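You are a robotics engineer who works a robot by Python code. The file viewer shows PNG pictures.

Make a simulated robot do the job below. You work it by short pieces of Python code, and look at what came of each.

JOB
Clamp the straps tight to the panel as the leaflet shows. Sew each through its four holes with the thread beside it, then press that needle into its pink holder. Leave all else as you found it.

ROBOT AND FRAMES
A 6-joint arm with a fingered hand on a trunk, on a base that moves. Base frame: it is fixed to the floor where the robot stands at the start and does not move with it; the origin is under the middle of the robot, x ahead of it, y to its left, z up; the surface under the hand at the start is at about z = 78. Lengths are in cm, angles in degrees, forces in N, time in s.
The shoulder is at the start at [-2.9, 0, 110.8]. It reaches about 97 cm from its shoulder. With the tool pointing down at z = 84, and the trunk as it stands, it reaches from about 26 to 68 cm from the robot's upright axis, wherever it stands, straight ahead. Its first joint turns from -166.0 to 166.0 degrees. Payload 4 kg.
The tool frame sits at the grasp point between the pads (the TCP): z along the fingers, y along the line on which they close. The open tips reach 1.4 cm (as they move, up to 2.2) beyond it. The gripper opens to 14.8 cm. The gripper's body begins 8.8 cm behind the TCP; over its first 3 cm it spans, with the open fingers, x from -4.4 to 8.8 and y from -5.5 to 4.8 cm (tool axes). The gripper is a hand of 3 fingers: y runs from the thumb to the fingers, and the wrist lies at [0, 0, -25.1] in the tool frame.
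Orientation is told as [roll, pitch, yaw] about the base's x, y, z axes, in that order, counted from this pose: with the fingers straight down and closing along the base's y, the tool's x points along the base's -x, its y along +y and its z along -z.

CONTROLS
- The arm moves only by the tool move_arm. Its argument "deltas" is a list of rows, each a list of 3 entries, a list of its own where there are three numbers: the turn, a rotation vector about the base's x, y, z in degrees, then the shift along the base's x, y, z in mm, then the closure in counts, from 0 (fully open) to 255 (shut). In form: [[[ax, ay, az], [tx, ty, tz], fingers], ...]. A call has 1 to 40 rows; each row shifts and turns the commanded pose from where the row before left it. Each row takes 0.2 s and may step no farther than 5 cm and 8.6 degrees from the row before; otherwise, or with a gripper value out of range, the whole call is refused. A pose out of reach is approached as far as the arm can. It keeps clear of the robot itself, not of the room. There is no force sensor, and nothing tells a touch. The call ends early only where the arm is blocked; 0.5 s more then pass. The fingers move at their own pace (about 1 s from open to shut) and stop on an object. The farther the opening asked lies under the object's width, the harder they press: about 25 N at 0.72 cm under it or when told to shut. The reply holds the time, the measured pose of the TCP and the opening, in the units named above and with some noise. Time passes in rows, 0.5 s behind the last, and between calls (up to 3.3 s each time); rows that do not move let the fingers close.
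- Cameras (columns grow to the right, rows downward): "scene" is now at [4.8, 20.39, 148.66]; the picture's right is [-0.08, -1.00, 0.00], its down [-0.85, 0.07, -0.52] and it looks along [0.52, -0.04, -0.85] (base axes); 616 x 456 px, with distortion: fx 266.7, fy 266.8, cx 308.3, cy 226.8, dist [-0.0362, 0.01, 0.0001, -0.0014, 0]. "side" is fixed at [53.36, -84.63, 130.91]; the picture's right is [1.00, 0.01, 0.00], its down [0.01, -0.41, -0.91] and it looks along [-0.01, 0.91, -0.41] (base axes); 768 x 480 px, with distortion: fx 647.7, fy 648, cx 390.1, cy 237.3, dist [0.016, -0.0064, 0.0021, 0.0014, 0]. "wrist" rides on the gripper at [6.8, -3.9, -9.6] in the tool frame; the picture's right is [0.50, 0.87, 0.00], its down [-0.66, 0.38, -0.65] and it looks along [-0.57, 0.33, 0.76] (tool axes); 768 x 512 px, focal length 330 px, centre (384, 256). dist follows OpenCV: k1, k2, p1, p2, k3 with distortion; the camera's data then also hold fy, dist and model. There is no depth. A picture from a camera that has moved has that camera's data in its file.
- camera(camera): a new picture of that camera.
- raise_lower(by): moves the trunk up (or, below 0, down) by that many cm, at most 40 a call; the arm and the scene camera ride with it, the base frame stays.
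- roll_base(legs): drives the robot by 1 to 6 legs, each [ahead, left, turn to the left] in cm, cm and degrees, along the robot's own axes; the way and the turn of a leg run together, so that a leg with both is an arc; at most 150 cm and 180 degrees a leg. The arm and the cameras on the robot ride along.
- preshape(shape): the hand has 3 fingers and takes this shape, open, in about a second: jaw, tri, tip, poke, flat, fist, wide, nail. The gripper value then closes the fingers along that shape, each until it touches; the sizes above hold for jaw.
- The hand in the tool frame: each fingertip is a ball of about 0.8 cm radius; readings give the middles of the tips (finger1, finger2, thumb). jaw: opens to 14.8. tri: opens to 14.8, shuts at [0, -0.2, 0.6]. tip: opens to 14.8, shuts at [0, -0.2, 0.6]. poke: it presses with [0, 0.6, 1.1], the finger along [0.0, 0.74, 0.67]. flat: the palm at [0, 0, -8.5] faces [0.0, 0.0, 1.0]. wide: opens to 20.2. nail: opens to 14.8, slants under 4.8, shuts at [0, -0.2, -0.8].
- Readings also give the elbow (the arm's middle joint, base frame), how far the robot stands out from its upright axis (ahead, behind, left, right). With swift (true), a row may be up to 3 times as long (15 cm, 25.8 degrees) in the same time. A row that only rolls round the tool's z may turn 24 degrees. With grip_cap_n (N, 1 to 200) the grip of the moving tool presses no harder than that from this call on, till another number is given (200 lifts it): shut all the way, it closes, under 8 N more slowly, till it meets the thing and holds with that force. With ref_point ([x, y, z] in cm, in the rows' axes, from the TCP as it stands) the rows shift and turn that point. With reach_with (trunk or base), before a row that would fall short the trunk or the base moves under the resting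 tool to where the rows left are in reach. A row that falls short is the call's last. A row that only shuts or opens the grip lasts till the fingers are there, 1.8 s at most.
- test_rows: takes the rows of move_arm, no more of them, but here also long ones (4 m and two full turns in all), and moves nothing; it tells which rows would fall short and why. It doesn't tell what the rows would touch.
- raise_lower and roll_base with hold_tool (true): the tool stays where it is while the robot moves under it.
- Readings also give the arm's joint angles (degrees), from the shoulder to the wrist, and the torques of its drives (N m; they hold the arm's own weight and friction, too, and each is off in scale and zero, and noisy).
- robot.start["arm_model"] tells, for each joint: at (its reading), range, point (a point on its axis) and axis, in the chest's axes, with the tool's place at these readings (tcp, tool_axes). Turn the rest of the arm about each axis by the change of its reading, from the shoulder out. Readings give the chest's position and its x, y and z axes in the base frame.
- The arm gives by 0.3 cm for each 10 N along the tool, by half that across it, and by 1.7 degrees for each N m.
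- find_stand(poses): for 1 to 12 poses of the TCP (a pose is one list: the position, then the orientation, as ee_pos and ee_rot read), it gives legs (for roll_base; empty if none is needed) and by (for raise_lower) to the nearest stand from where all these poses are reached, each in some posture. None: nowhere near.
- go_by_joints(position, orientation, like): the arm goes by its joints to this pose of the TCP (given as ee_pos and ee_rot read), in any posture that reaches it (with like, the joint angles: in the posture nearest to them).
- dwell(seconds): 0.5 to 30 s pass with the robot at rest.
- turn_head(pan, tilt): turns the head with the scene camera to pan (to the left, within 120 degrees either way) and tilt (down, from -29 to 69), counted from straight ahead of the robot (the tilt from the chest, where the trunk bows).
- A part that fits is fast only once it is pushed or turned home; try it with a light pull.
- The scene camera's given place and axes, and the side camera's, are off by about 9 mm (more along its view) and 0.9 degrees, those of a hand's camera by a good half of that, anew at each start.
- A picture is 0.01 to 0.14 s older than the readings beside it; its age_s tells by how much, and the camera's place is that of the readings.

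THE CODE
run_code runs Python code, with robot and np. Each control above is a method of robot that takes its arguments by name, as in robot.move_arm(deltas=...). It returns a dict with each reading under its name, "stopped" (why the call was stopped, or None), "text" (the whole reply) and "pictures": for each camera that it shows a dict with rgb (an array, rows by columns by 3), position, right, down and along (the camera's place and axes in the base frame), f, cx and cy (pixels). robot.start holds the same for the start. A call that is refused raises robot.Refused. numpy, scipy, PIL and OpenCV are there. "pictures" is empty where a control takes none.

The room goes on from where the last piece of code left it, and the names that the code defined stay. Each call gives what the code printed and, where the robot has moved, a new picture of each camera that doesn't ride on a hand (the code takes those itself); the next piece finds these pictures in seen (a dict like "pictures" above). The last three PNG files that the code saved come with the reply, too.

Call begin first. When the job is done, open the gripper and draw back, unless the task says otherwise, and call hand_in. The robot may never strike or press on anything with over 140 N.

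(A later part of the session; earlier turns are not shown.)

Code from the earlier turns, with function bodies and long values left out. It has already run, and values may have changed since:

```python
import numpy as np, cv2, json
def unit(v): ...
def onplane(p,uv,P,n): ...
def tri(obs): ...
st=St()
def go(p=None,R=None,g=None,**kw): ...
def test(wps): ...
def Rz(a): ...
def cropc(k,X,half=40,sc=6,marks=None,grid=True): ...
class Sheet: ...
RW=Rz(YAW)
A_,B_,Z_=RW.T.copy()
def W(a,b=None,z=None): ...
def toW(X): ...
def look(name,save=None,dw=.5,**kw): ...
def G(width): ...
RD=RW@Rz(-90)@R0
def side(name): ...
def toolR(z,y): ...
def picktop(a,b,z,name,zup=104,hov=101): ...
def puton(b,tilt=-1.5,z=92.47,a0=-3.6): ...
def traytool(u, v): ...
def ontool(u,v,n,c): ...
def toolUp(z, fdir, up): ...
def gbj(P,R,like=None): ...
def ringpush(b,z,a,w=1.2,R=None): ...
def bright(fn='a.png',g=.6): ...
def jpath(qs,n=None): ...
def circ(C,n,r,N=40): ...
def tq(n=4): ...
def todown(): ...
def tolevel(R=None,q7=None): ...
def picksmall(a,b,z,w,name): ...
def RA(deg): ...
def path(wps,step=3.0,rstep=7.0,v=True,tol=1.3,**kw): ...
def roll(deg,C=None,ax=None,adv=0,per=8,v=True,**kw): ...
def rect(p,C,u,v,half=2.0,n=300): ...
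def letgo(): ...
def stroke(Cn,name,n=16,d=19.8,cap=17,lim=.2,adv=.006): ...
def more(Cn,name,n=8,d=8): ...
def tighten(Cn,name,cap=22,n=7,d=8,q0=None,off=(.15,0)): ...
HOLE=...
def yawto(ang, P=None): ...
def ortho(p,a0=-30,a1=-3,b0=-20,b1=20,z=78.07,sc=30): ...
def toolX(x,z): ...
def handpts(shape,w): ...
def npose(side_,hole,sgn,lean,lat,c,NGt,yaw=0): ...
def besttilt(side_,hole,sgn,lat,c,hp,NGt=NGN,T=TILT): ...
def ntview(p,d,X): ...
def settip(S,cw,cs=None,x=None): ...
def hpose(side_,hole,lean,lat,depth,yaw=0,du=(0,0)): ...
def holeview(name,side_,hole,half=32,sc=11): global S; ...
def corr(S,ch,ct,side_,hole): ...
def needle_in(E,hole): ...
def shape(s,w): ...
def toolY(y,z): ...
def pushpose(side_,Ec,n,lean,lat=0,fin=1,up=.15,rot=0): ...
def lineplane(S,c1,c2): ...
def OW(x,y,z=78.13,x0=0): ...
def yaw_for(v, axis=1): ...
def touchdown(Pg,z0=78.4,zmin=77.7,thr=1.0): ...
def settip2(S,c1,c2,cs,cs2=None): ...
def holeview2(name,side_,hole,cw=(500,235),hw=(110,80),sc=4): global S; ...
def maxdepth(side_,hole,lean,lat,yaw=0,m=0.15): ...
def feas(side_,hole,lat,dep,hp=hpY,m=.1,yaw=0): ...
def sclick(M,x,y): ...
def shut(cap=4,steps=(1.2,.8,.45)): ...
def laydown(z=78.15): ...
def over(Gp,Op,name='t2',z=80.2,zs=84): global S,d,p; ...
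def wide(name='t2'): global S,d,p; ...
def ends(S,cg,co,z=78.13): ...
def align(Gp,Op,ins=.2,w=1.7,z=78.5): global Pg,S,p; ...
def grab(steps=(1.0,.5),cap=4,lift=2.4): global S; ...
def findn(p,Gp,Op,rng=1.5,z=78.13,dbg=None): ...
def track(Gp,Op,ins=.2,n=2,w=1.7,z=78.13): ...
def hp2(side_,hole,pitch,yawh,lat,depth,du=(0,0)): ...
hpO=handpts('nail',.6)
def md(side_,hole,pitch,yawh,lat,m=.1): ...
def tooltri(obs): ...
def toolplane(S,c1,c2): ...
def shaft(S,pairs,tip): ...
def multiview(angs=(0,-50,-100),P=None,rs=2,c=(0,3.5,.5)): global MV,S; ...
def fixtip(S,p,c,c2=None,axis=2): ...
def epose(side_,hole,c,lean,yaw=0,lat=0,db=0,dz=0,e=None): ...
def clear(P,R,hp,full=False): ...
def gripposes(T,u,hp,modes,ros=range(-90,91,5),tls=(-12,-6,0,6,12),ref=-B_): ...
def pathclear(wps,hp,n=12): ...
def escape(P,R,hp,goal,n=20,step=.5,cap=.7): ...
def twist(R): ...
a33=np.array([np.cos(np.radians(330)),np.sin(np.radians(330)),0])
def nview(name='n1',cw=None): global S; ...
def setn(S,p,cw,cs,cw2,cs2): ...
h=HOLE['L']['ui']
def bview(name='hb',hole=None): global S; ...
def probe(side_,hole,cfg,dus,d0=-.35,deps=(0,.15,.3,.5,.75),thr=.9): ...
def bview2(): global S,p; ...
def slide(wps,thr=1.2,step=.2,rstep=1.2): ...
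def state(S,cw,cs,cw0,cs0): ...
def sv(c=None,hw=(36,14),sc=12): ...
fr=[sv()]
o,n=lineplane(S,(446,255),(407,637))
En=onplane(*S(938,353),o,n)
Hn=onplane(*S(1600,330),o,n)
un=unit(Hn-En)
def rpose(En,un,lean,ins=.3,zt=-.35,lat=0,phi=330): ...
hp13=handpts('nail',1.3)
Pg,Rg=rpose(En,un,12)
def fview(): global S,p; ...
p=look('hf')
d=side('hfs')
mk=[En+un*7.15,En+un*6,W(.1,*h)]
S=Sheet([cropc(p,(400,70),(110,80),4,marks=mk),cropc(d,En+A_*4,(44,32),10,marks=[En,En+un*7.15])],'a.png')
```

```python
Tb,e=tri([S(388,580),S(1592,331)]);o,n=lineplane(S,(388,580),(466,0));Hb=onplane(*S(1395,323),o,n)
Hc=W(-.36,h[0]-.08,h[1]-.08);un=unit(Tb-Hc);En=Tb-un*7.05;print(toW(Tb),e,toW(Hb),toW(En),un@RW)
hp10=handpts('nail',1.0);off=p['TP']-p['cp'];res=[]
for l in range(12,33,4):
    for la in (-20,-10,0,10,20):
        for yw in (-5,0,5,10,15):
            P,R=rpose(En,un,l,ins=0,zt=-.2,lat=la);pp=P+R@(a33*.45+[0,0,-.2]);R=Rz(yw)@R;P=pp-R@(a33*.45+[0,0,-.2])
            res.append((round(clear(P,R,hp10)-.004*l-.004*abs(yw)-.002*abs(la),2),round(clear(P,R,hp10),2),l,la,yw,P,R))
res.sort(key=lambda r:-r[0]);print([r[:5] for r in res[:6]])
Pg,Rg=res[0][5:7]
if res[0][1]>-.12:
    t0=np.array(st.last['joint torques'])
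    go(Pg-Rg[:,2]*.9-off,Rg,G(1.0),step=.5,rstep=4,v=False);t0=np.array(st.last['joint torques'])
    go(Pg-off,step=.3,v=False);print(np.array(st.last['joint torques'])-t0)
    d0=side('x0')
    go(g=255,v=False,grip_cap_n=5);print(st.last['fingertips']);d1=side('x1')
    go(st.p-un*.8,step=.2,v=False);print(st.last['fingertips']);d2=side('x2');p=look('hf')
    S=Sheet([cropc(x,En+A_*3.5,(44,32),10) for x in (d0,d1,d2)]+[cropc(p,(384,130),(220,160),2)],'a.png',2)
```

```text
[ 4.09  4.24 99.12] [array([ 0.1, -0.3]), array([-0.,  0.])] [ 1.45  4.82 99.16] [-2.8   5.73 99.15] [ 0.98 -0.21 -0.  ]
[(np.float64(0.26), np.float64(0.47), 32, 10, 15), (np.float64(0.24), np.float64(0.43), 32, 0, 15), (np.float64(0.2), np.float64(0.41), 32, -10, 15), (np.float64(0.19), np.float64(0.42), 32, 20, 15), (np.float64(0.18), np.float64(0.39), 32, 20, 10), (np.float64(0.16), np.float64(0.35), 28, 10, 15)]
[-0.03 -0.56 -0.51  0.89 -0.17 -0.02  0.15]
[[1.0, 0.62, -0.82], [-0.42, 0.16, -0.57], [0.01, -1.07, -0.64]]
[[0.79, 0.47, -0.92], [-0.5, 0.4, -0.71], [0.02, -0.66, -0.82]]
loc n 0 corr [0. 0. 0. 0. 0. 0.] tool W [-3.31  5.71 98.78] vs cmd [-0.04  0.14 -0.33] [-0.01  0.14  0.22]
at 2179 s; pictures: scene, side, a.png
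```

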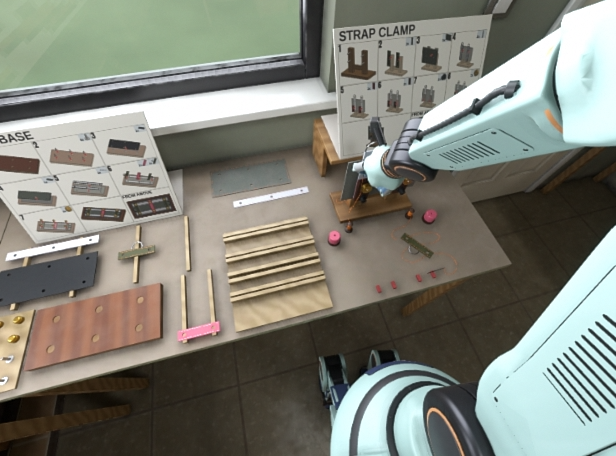

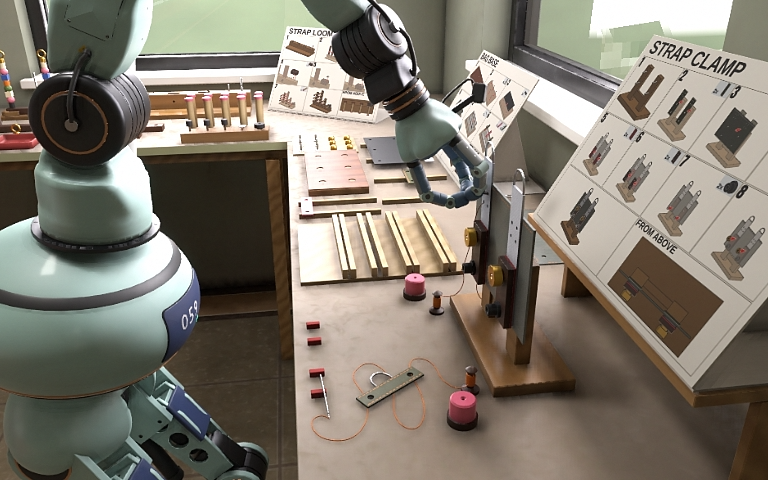

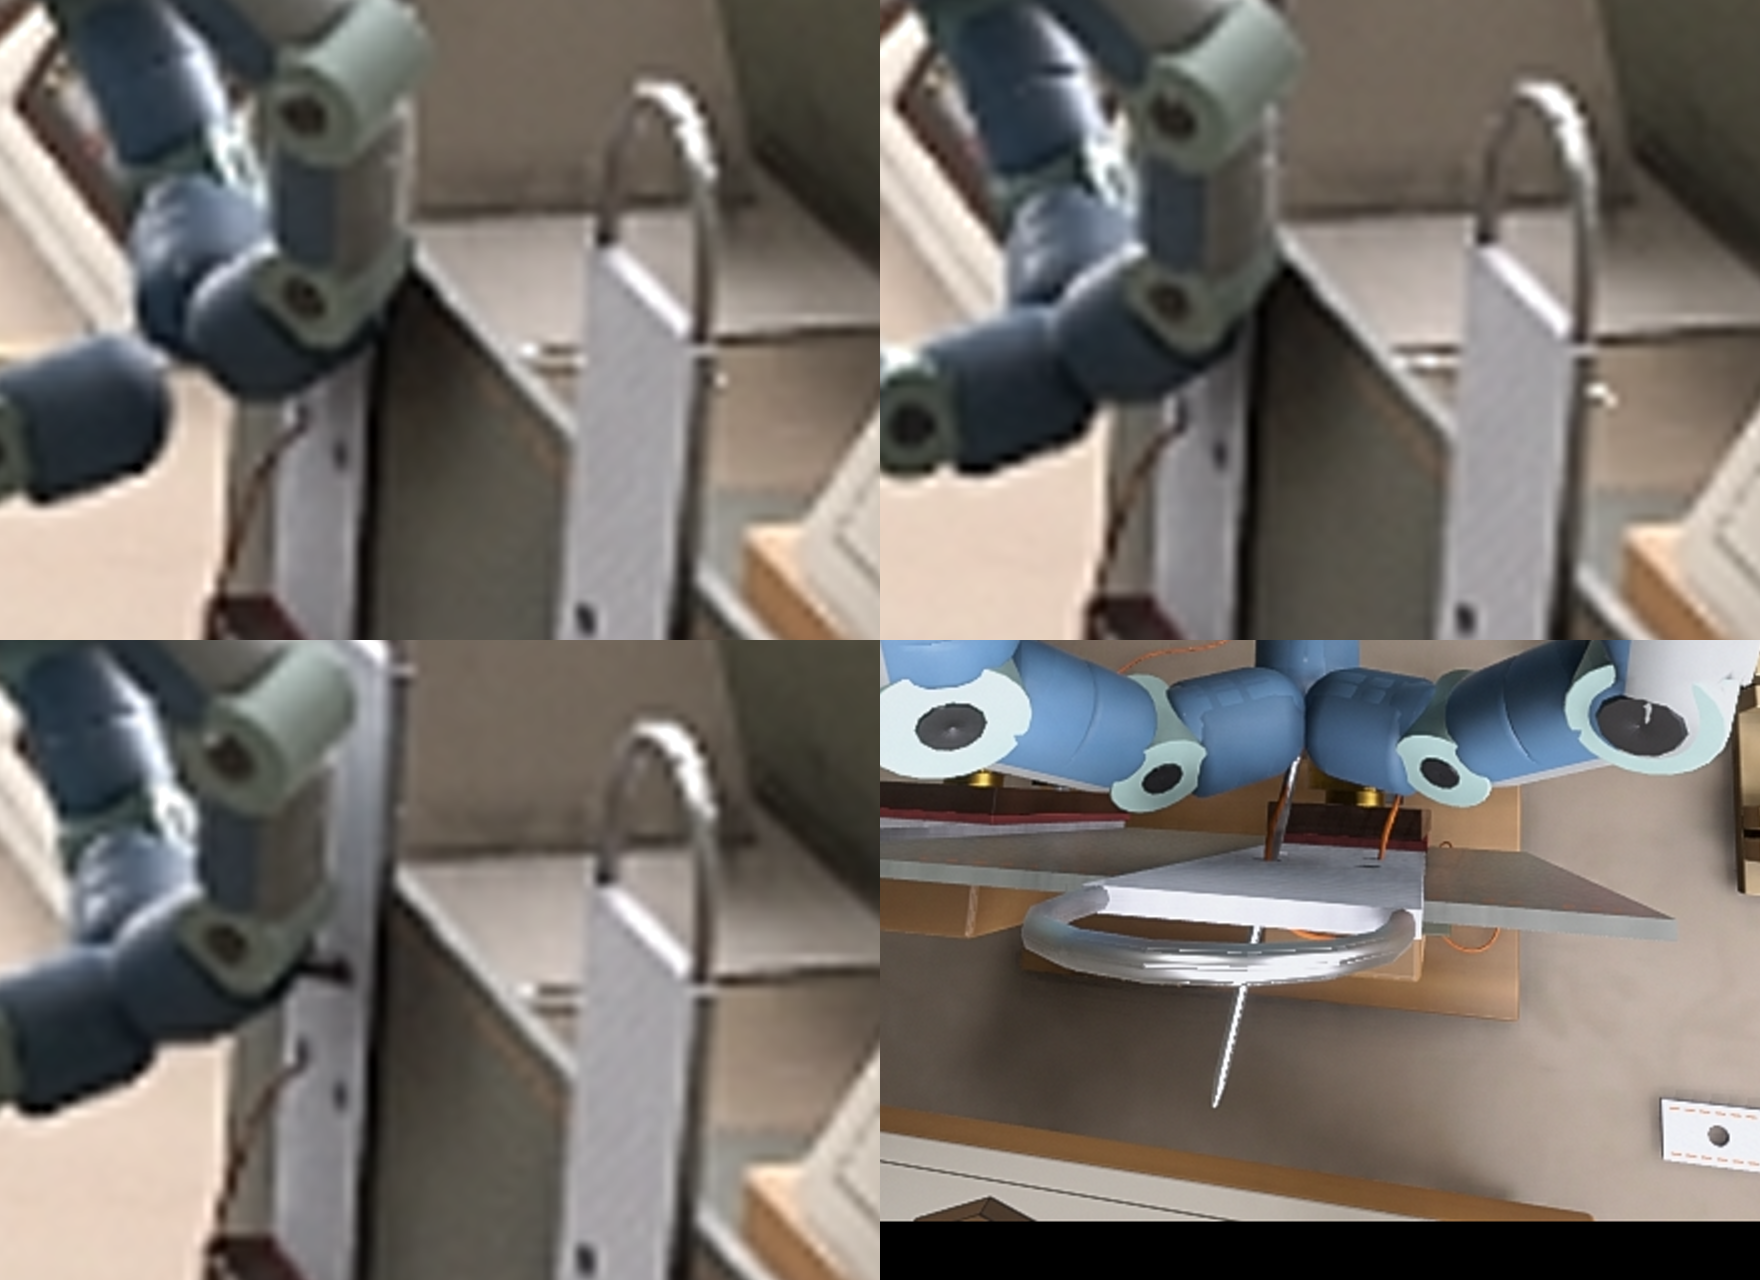

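```python
Tb=onplane(*S(1215,1105),W(0,0,98.85),Z_);un=unit(Tb-W(-.36,h[0]-.08,h[1]-.08));En=Tb-un*7.1;print(toW(Tb),toW(En),'eye in tool',p['TR'].T@(En-p['TP']))
pin=p['TR'].T@(En+un*.4-p['TP']);off=p['TP']-p['cp'];print(pin)
P,R=epose(-1,h,3.0,10,-120,0,.15,-.08,pin);print(clear(P,R,hp10))
slide([(P-off,R)],thr=3,step=.15,rstep=1.5)
p=look('hf');d=side('hfs');print(st.last['fingertips'])
S=Sheet([cropc(p,(384,150),(220,160),2),cropc(d,W(-.5,*h),(44,32),10)],'a.png')
```

```text
[ 3.7   4.33 98.85] [-3.22  5.82 99.34] eye in tool [ 0.33 -0.19 -0.44]
[ 0.64 -0.25 -0.2 ]
1.4142856018188021
F6 [-0.8, -0.8, -0.7, -0.4, -0.1, -0.4, -0.4, -0.1, 0.5]
loc n 0 corr [0. 0. 0. 0. 0. 0.] tool W [-4.56  5.59 98.82] vs cmd [-0.14  0.21 -0.34] [0.08 0.1  0.42]
[[0.79, 0.47, -0.92], [-0.5, 0.4, -0.71], [0.02, -0.66, -0.82]]
at 2188 s; pictures: scene, side, a.png
```

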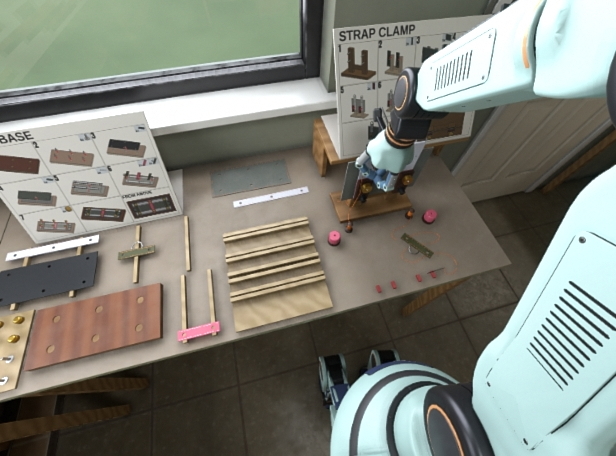

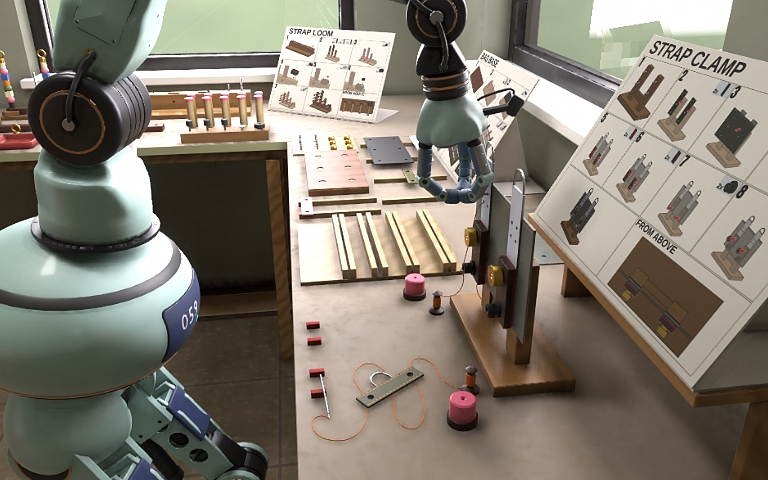

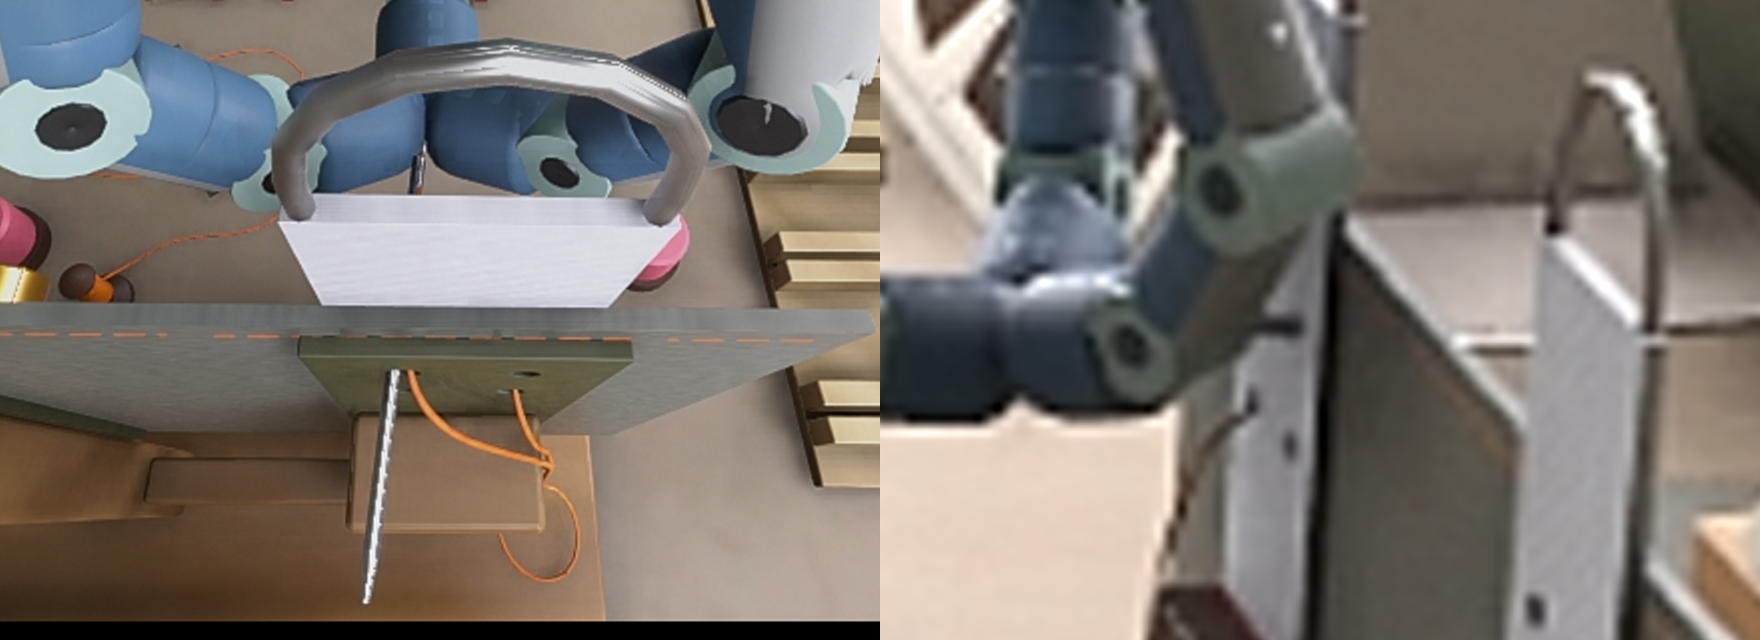

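```python
o,n=lineplane(S,(366,603),(396,372));Hb=onplane(*S(1490,341),o,n)
Tb=onplane(*S(366,603),W(0,0,toW(Hb)[2]),Z_);Hc=onplane(*S(396,372),W(.1,0,0),A_);print(toW(Hb),toW(Hc))
un=unit((Tb-Hc)*[1,1,0]);En=Tb-un*7.1;print(toW(Tb),toW(En),'eye in tool',p['TR'].T@(En-p['TP']))
off=p['TP']-p['cp'];Pg,Rg=rpose(En,un,7,ins=.25,zt=-.3);print(clear(Pg,Rg,hp10),(Pg-off-st.p)@RW)
```

```text
[ 1.86  4.92 98.99] [ 0.1   5.15 99.65]
[ 2.9   4.82 98.99] [-4.15  5.65 98.99] eye in tool [ 0.35 -0.27 -0.09]
0.36694440839589926 [ 0.7   0.03 -0.19]
at 2188 s; pictures: none, as the robot has not moved
```

```python
go(g=G(.5),v=False);go(g=G(1.15),v=False);d0=side('x0')
go(Pg-off,Rg,step=.3,rstep=2,v=False);p0=look('hf0',dw=.5)
go(g=G(.5),v=False);go(g=255,v=False,grip_cap_n=5);print(st.last['fingertips']);tq(1)
go(st.p-un*1.2,step=.2,v=False);print(st.last['fingertips']);d2=side('x2');p=look('hf')
S=Sheet([cropc(x,W(-.5,*h),(44,32),10) for x in (d0,d2)]+[cropc(x,(384,150),(220,160),2) for x in (p0,p)],'a.png',2)
```

```text
loc n 0 corr [0. 0. 0. 0. 0. 0.] tool W [-3.79  5.61 98.54] vs cmd [-0.07  0.2  -0.43] [ 0.16 -0.1   0.37]
[[0.66, 0.49, -0.83], [-0.41, 0.21, -0.69], [-0.04, -0.72, -0.83]]
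[[0.51, 0.51, -0.82], [-0.44, 0.29, -0.84], [-0.04, -0.72, -0.83]]
loc n 0 corr [0. 0. 0. 0. 0. 0.] tool W [-5.02  5.82 98.6 ] vs cmd [-0.11  0.26 -0.37] [ 0.18 -0.08  0.39]
at 2198 s; pictures: scene, side, a.png
```

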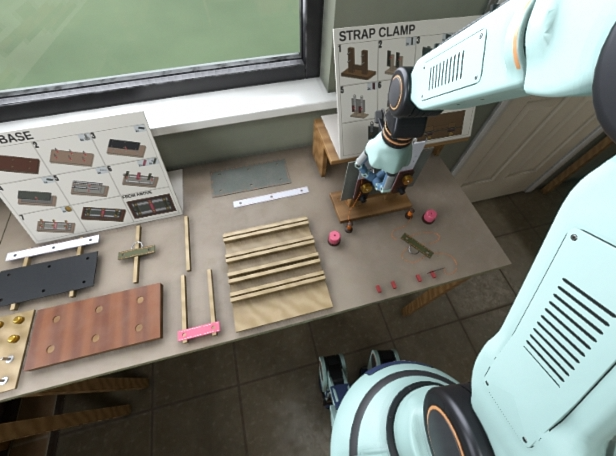

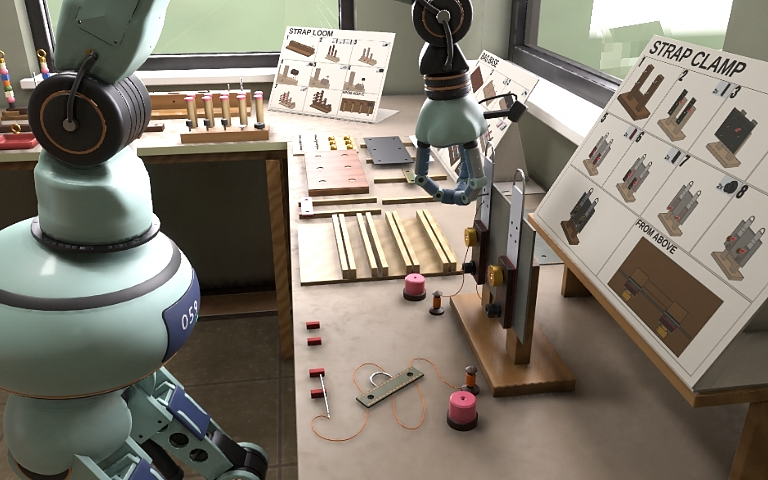

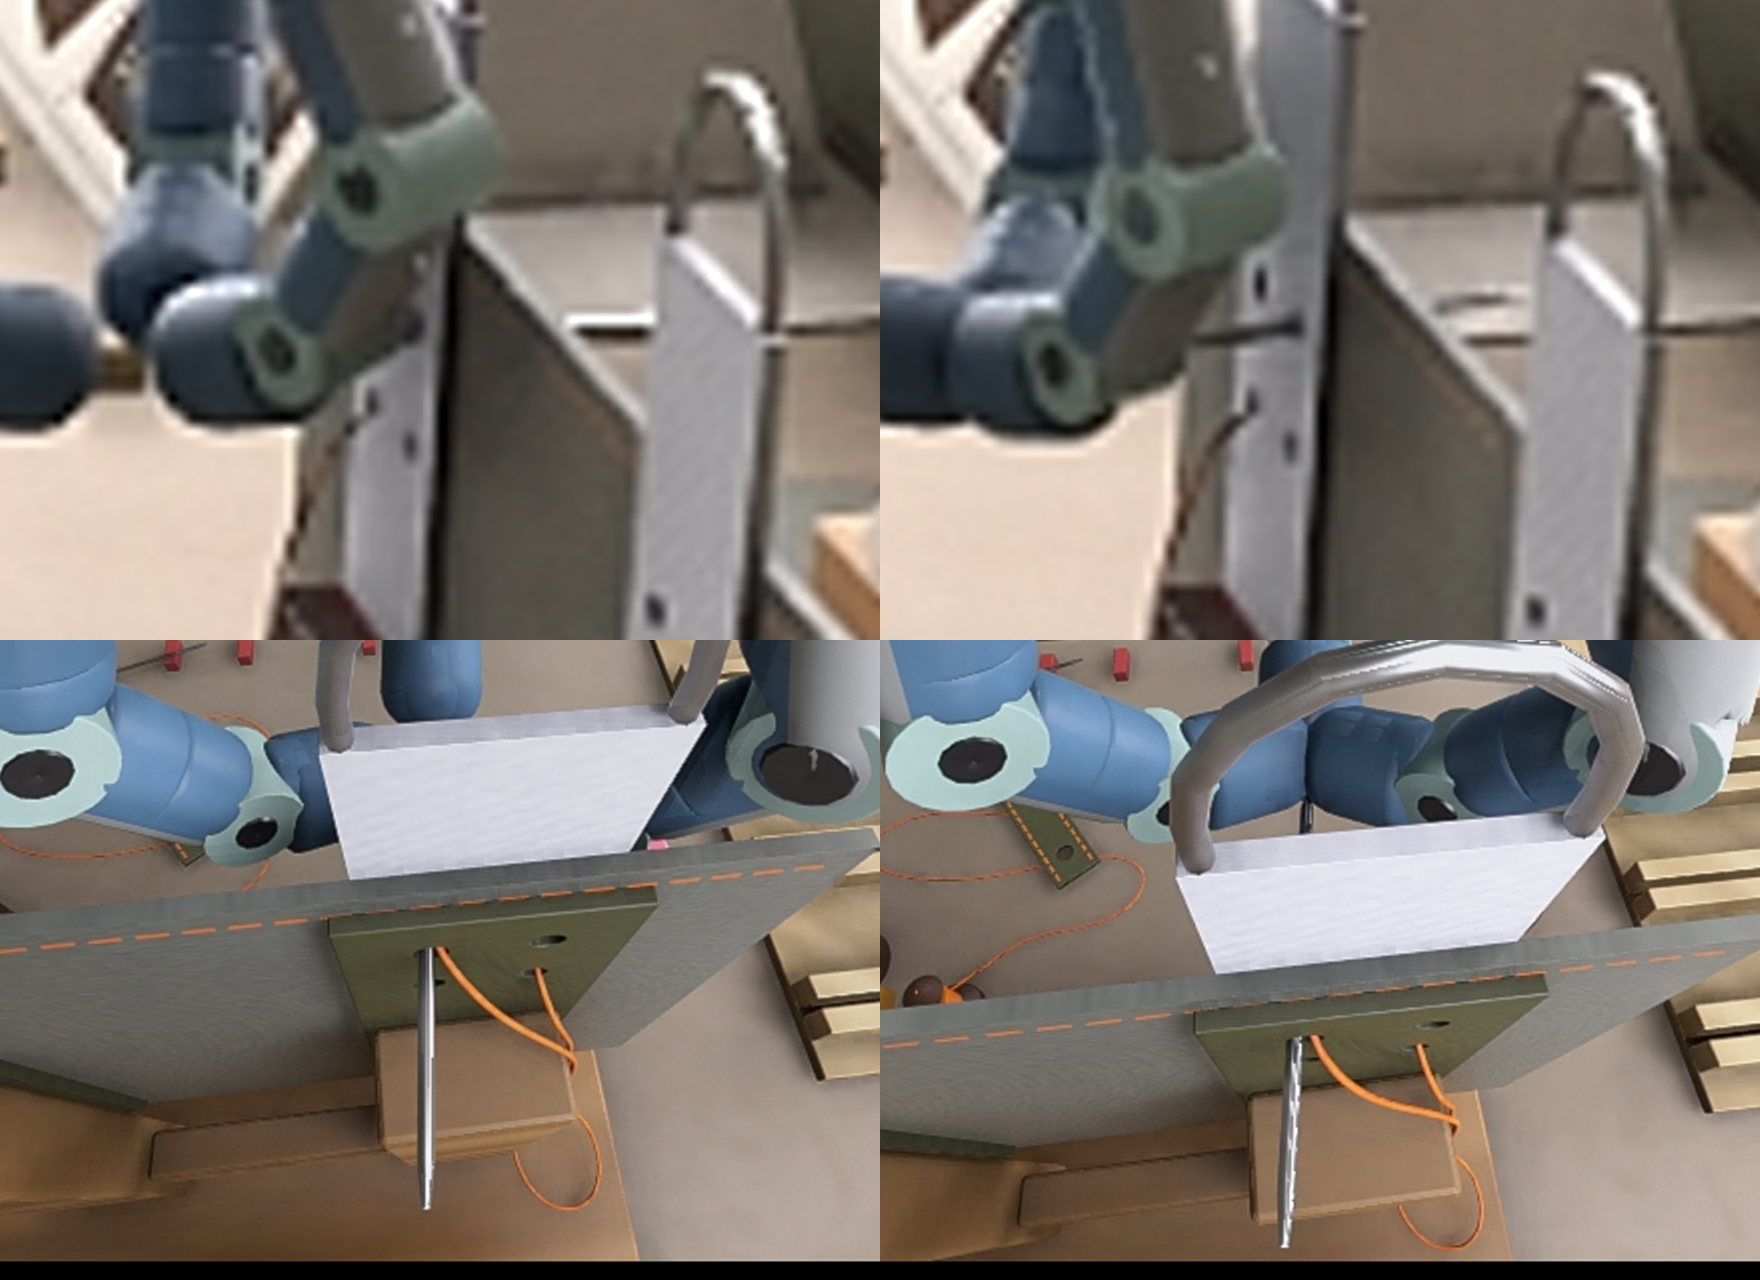

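```python
Rf=Rz(-120)@RD
slide([(st.p-un*1.5+Z_*.1,st.R),(st.p-un*4.5+Z_*.1,Rf)],thr=3,step=.25,rstep=2)
go(W(-13,4,102),Rf,step=.8,v=False)
Hf=W(-.82,*h)
for dv in [(-.55,-.1,.83),(-.5,-.3,.8),(-.45,-.5,.74),(-.4,-.1,.9)]:
    dv=RW@unit(dv);print(np.round(toW(Hf+dv*48),1),test([(Hf+dv*t,Rf) for t in (20,30,40,48)])[:160])
st.ng=-a33*.2+[0,0,-.2];st.nt=st.ng+a33*7.15
p=nview()
```

```text
F6 [0.4, 0.3, 0.2, 0.0, 0.5, 0.4, 0.1, 0.4, 0.6, 1.0]
[-27.2   0.5 139. ] every row is in reach
fingertips at the last pose, as now bent (base frame): [[40.8, -9.0, 139.2], [40.0, -8.5, 139.2], [40.8, -7.7, 139.2]]
[-25.1  -9.3 138. ] every row is in reach
fingertips at the last pose, as now bent (base frame): [[44.5, -18.2, 138.2], [43.8, -17.7, 138.2], [44.5, -16.9, 138.2]]
[-22.4 -18.7 134.7] every row is in reach
fingertips at the last pose, as now bent (base frame): [[48.7, -27.1, 134.9], [47.9, -26.6, 134.9], [48.6, -25.8, 134.9]]
[-20.2   0.4 142.9] would fall short: row 4 (row 4: joint 5 at its end (1 is at the shoulder); short by 1.2 cm and 0.0 degrees; the last pose is in reach with the trunk moved by 5.
loc n 3 corr [ 0.04 -0.01 -0.01 -0.01 -0.02 -0.  ] tool W [-13.02   4.18 101.55] vs cmd [-0.02  0.18 -0.45] [-0.11  0.1   0.14]
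at 2210 s; pictures: scene, side, a.png
```

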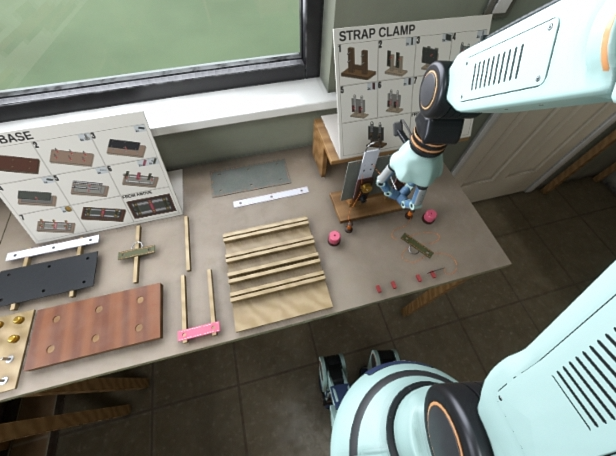

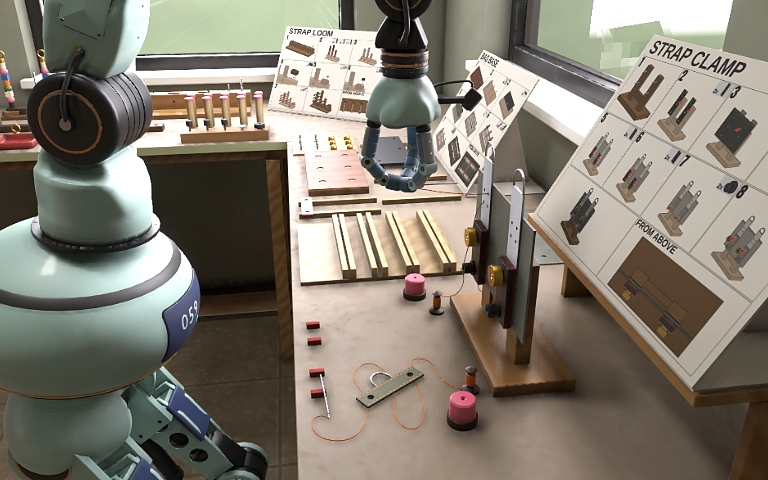

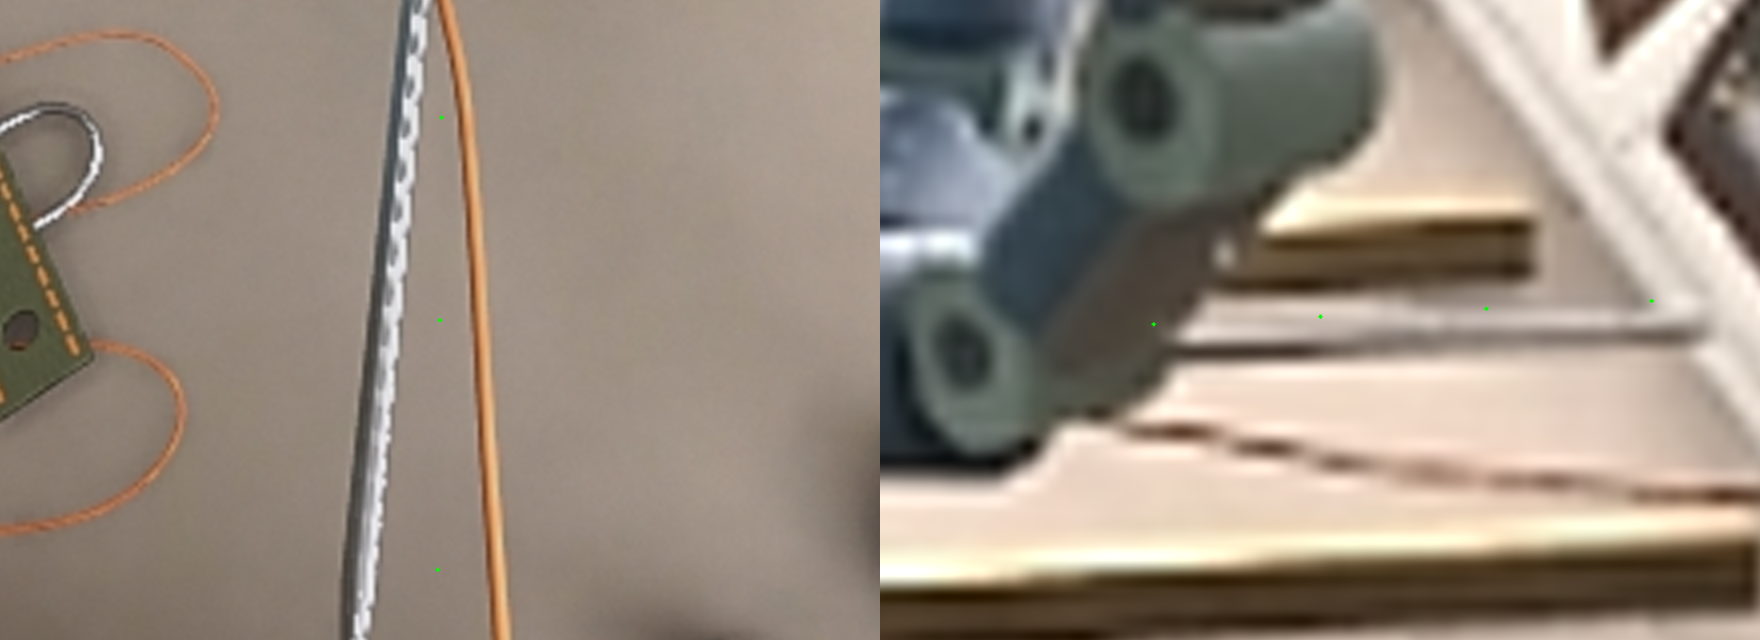

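```python
def pull(Hf,dv,ts,R,thr=.2,views=(),cv_=None):
    fr=[];t0=None
    for t_ in ts:
        go(Hf+dv*t_,R,step=.7,v=False);t=np.array(st.last['joint torques'])
        if t0 is None: t0=tq(2)
        dt=t-t0;print(t_,np.round(dt[4:6],2),end=' | ')
        if t_ in views or np.hypot(dt[4],dt[5])>thr: fr.append(cropc(side('s'),cv_,(44,70),5))
        if np.hypot(dt[4],dt[5])>thr: print('STOP');break
    return fr
dv=RW@unit([-.55,-.1,.83])
fr=pull(Hf,dv,[16,20,24,28,31,34,36,38,40,41.5,43],Rf,views=(28,38,41.5,43),cv_=W(-4,8,90))
S=Sheet(fr,'a.png',4);print(st.last['fingertips'])
```

```text
16 [-0.02  0.02] | 20 [0.05 0.1 ] | 24 [-0.08  0.08] | 28 [-0.07  0.05] | 31 [-0.02  0.07] | 34 [-0.02  0.04] | 36 [-0.07  0.03] | 38 [-0.04  0.08] | 40 [-0.03  0.04] | 41.5 [-0.04  0.06] | 43 [-0.03  0.05] | [[0.51, 0.51, -0.82], [-0.44, 0.29, -0.84], [-0.04, -0.72, -0.83]]
at 2228 s; pictures: scene, side, a.png
```

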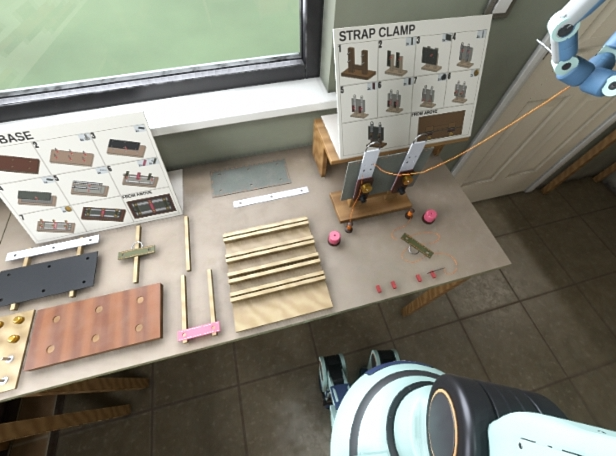

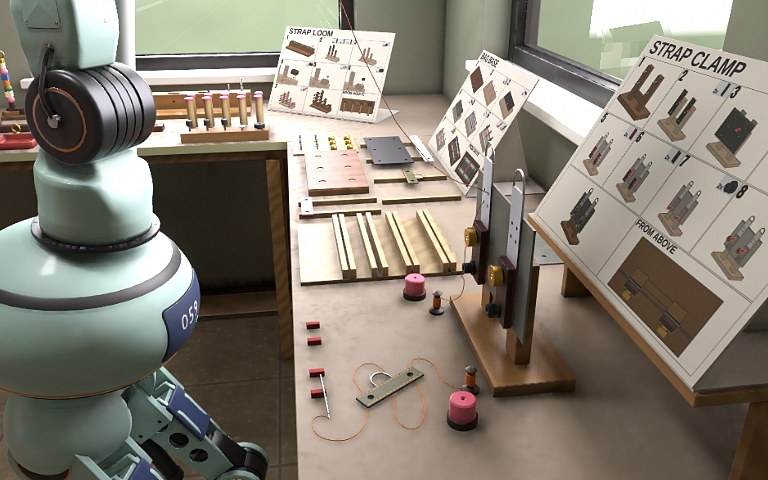

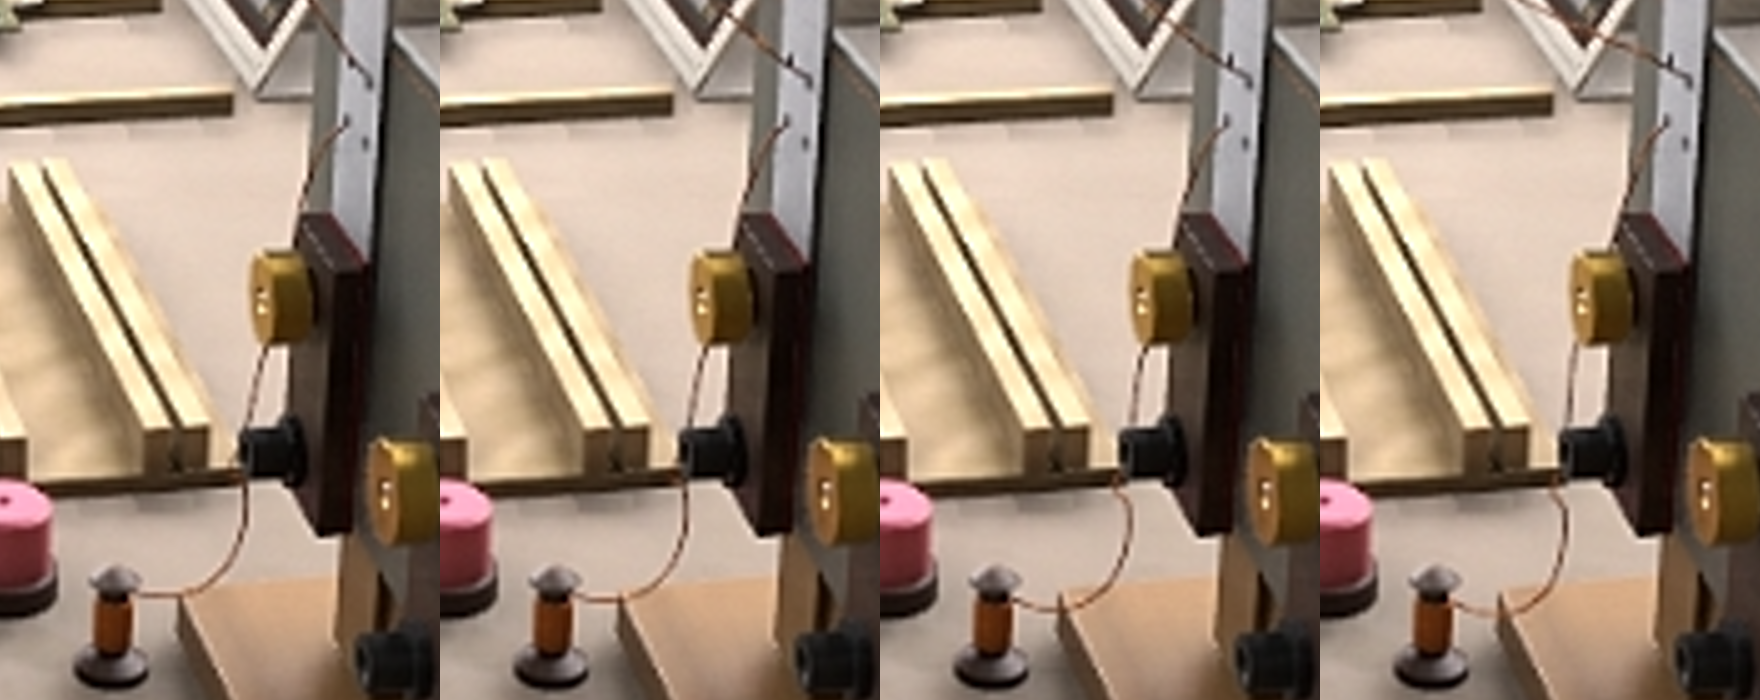

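```python
fr=pull(Hf,dv,[43.5,44.5,45.5,46.3,47],Rf,views=(44.5,45.5,46.3,47),cv_=W(-4,8,90))
S=Sheet(fr,'a.png',4);print(st.last['fingertips'])
```

```text
43.5 [-0.05  0.05] | 44.5 [-0.01  0.03] | 45.5 [-0.08  0.1 ] | 46.3 [-0.05  0.09] | 47 [-0.03  0.09] | [[0.51, 0.51, -0.82], [-0.44, 0.29, -0.84], [-0.04, -0.72, -0.83]]
at 2236 s; pictures: scene, side, a.png
```

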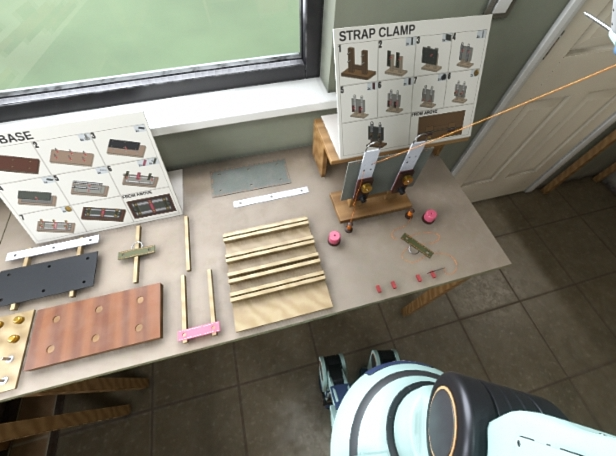

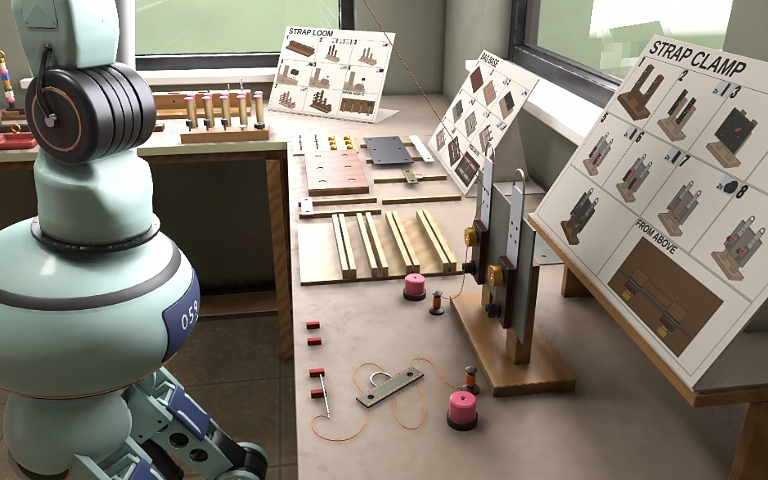

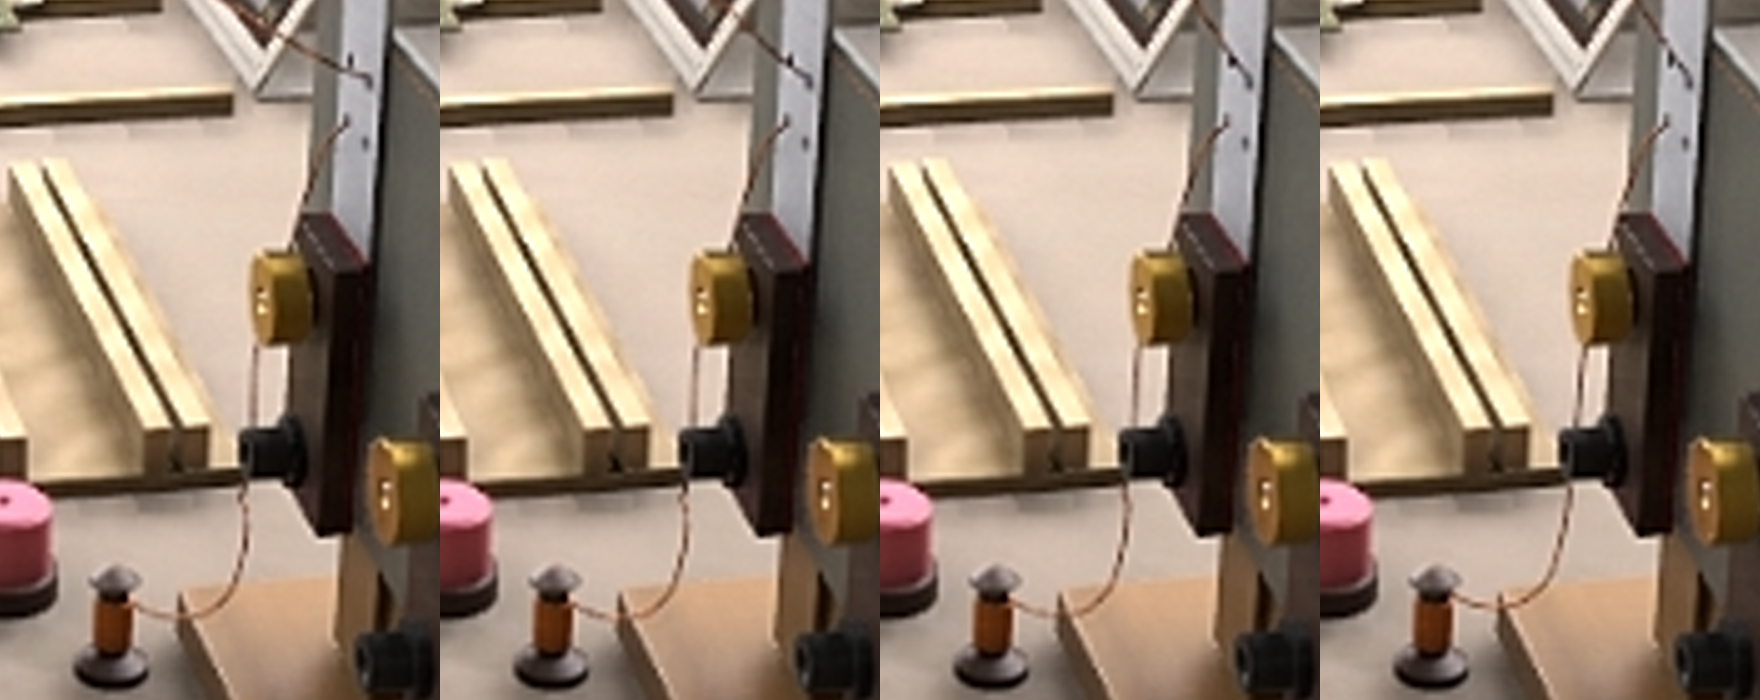

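```python
fr=pull(Hf,dv,[47.2,48],Rf,views=(48,),cv_=W(-4,8,90));cv2.imwrite('b.png',cv2.cvtColor(fr[-1][0],cv2.COLOR_RGB2BGR))
path([(W(-20,-1,120),Rf,None),(W(-13,-1,103),Rf,None),(W(-12,1,99),Rf,None),(W(-12,4,98),Rf,None)],step=1.5,v=False)
def nview(name='n1'):
    global S
    p=look(name);d=side(name+'s');mk=[p['TP']+p['TR']@(st.nt*t+st.ng*(1-t)) for t in (1,.8,.6,.4)]
    S=Sheet([cropc(p,(384,110),(146.67,106.67),3,marks=mk),cropc(d,mk[2],(27.5,20),16,marks=mk)],'a.png');return p
p=nview()
```

```text
47.2 [-0.04  0.02] | 48 [-0.09  0.12] | loc n 0 corr [0. 0. 0. 0. 0. 0.] tool W [-12.22   4.19  97.57] vs cmd [-0.22  0.19 -0.43] [0.21 0.09 0.16]
at 2247 s; pictures: scene, side, b.png, a.png
```

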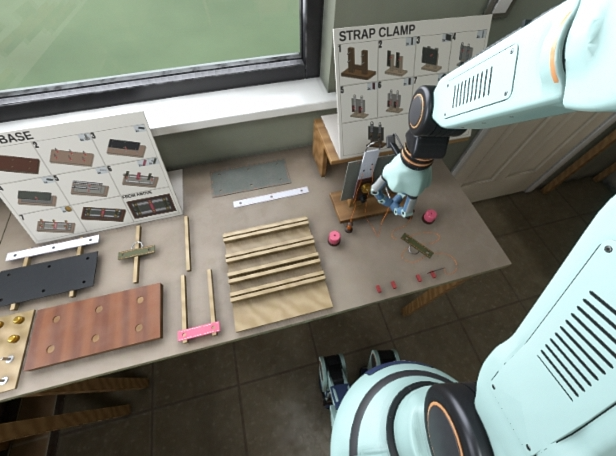

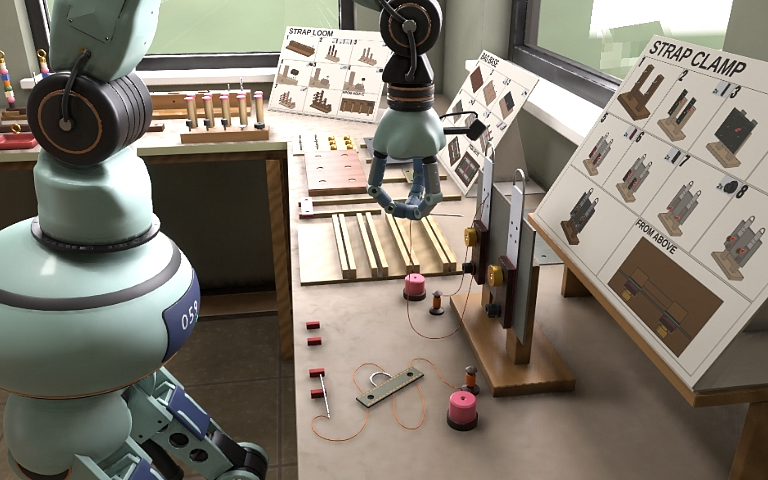

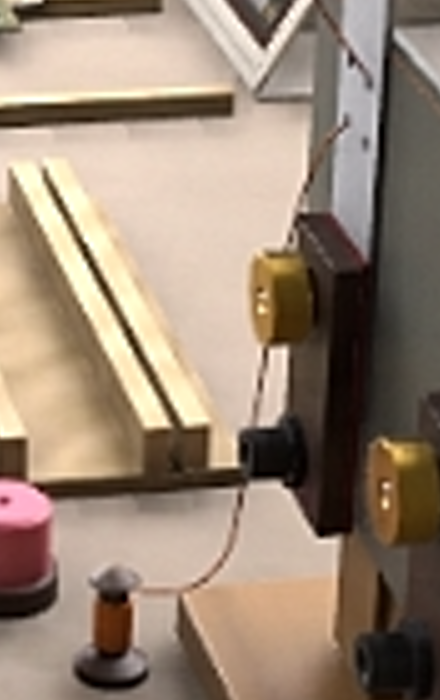

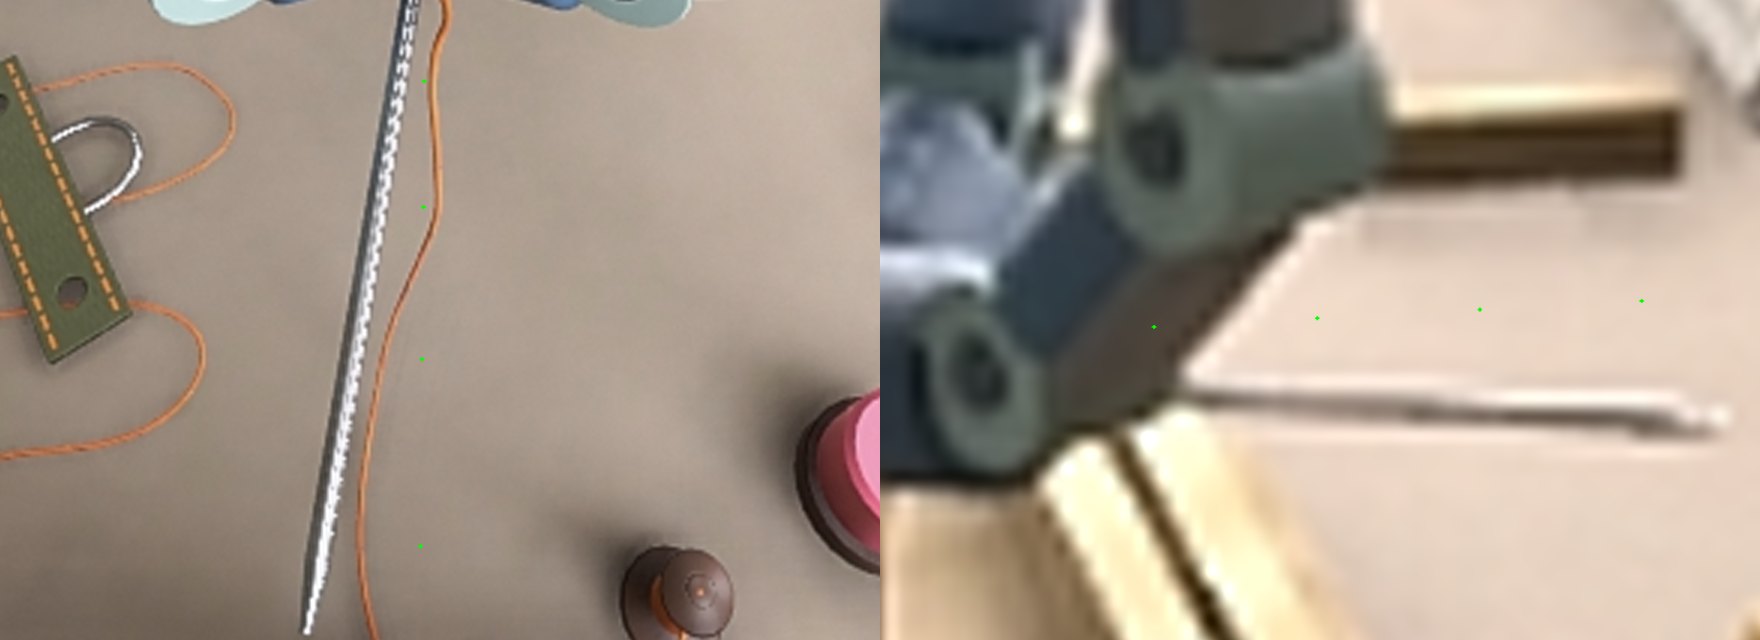

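```python
setn(S,p,(306,635),(1728,424),(411,0),(1190,390));print(st.last['fingertips'], st.ng@a33)
h=HOLE['L']['li']
for dep in (-1,-.3,1,2,2.5,3): print(dep,[(pt,round(clear(*hp2(-1,h,pt,0,0,dep),hpO),2)) for pt in (0,-4)])
```

```text
lead [ 6.98 -2.9   0.58] [array([ 0.2, -0.5]), array([-0.1, -0. ])] held [ 0.39 -0.17  0.07] pitch up -4.1 dir -22.6
[[0.51, 0.51, -0.82], [-0.49, 0.31, -0.81], [-0.04, -0.72, -0.83]] 0.42075337129396223
-1 [(0, np.float64(0.16)), (-4, np.float64(0.51))]
-0.3 [(0, np.float64(-0.05)), (-4, np.float64(0.13))]
1 [(0, np.float64(0.04)), (-4, np.float64(-0.06))]
2 [(0, np.float64(0.54)), (-4, np.float64(0.18))]
2.5 [(0, np.float64(0.89)), (-4, np.float64(0.45))]
3 [(0, np.float64(0.58)), (-4, np.float64(0.78))]
at 2247 s; pictures: none, as the robot has not moved
```

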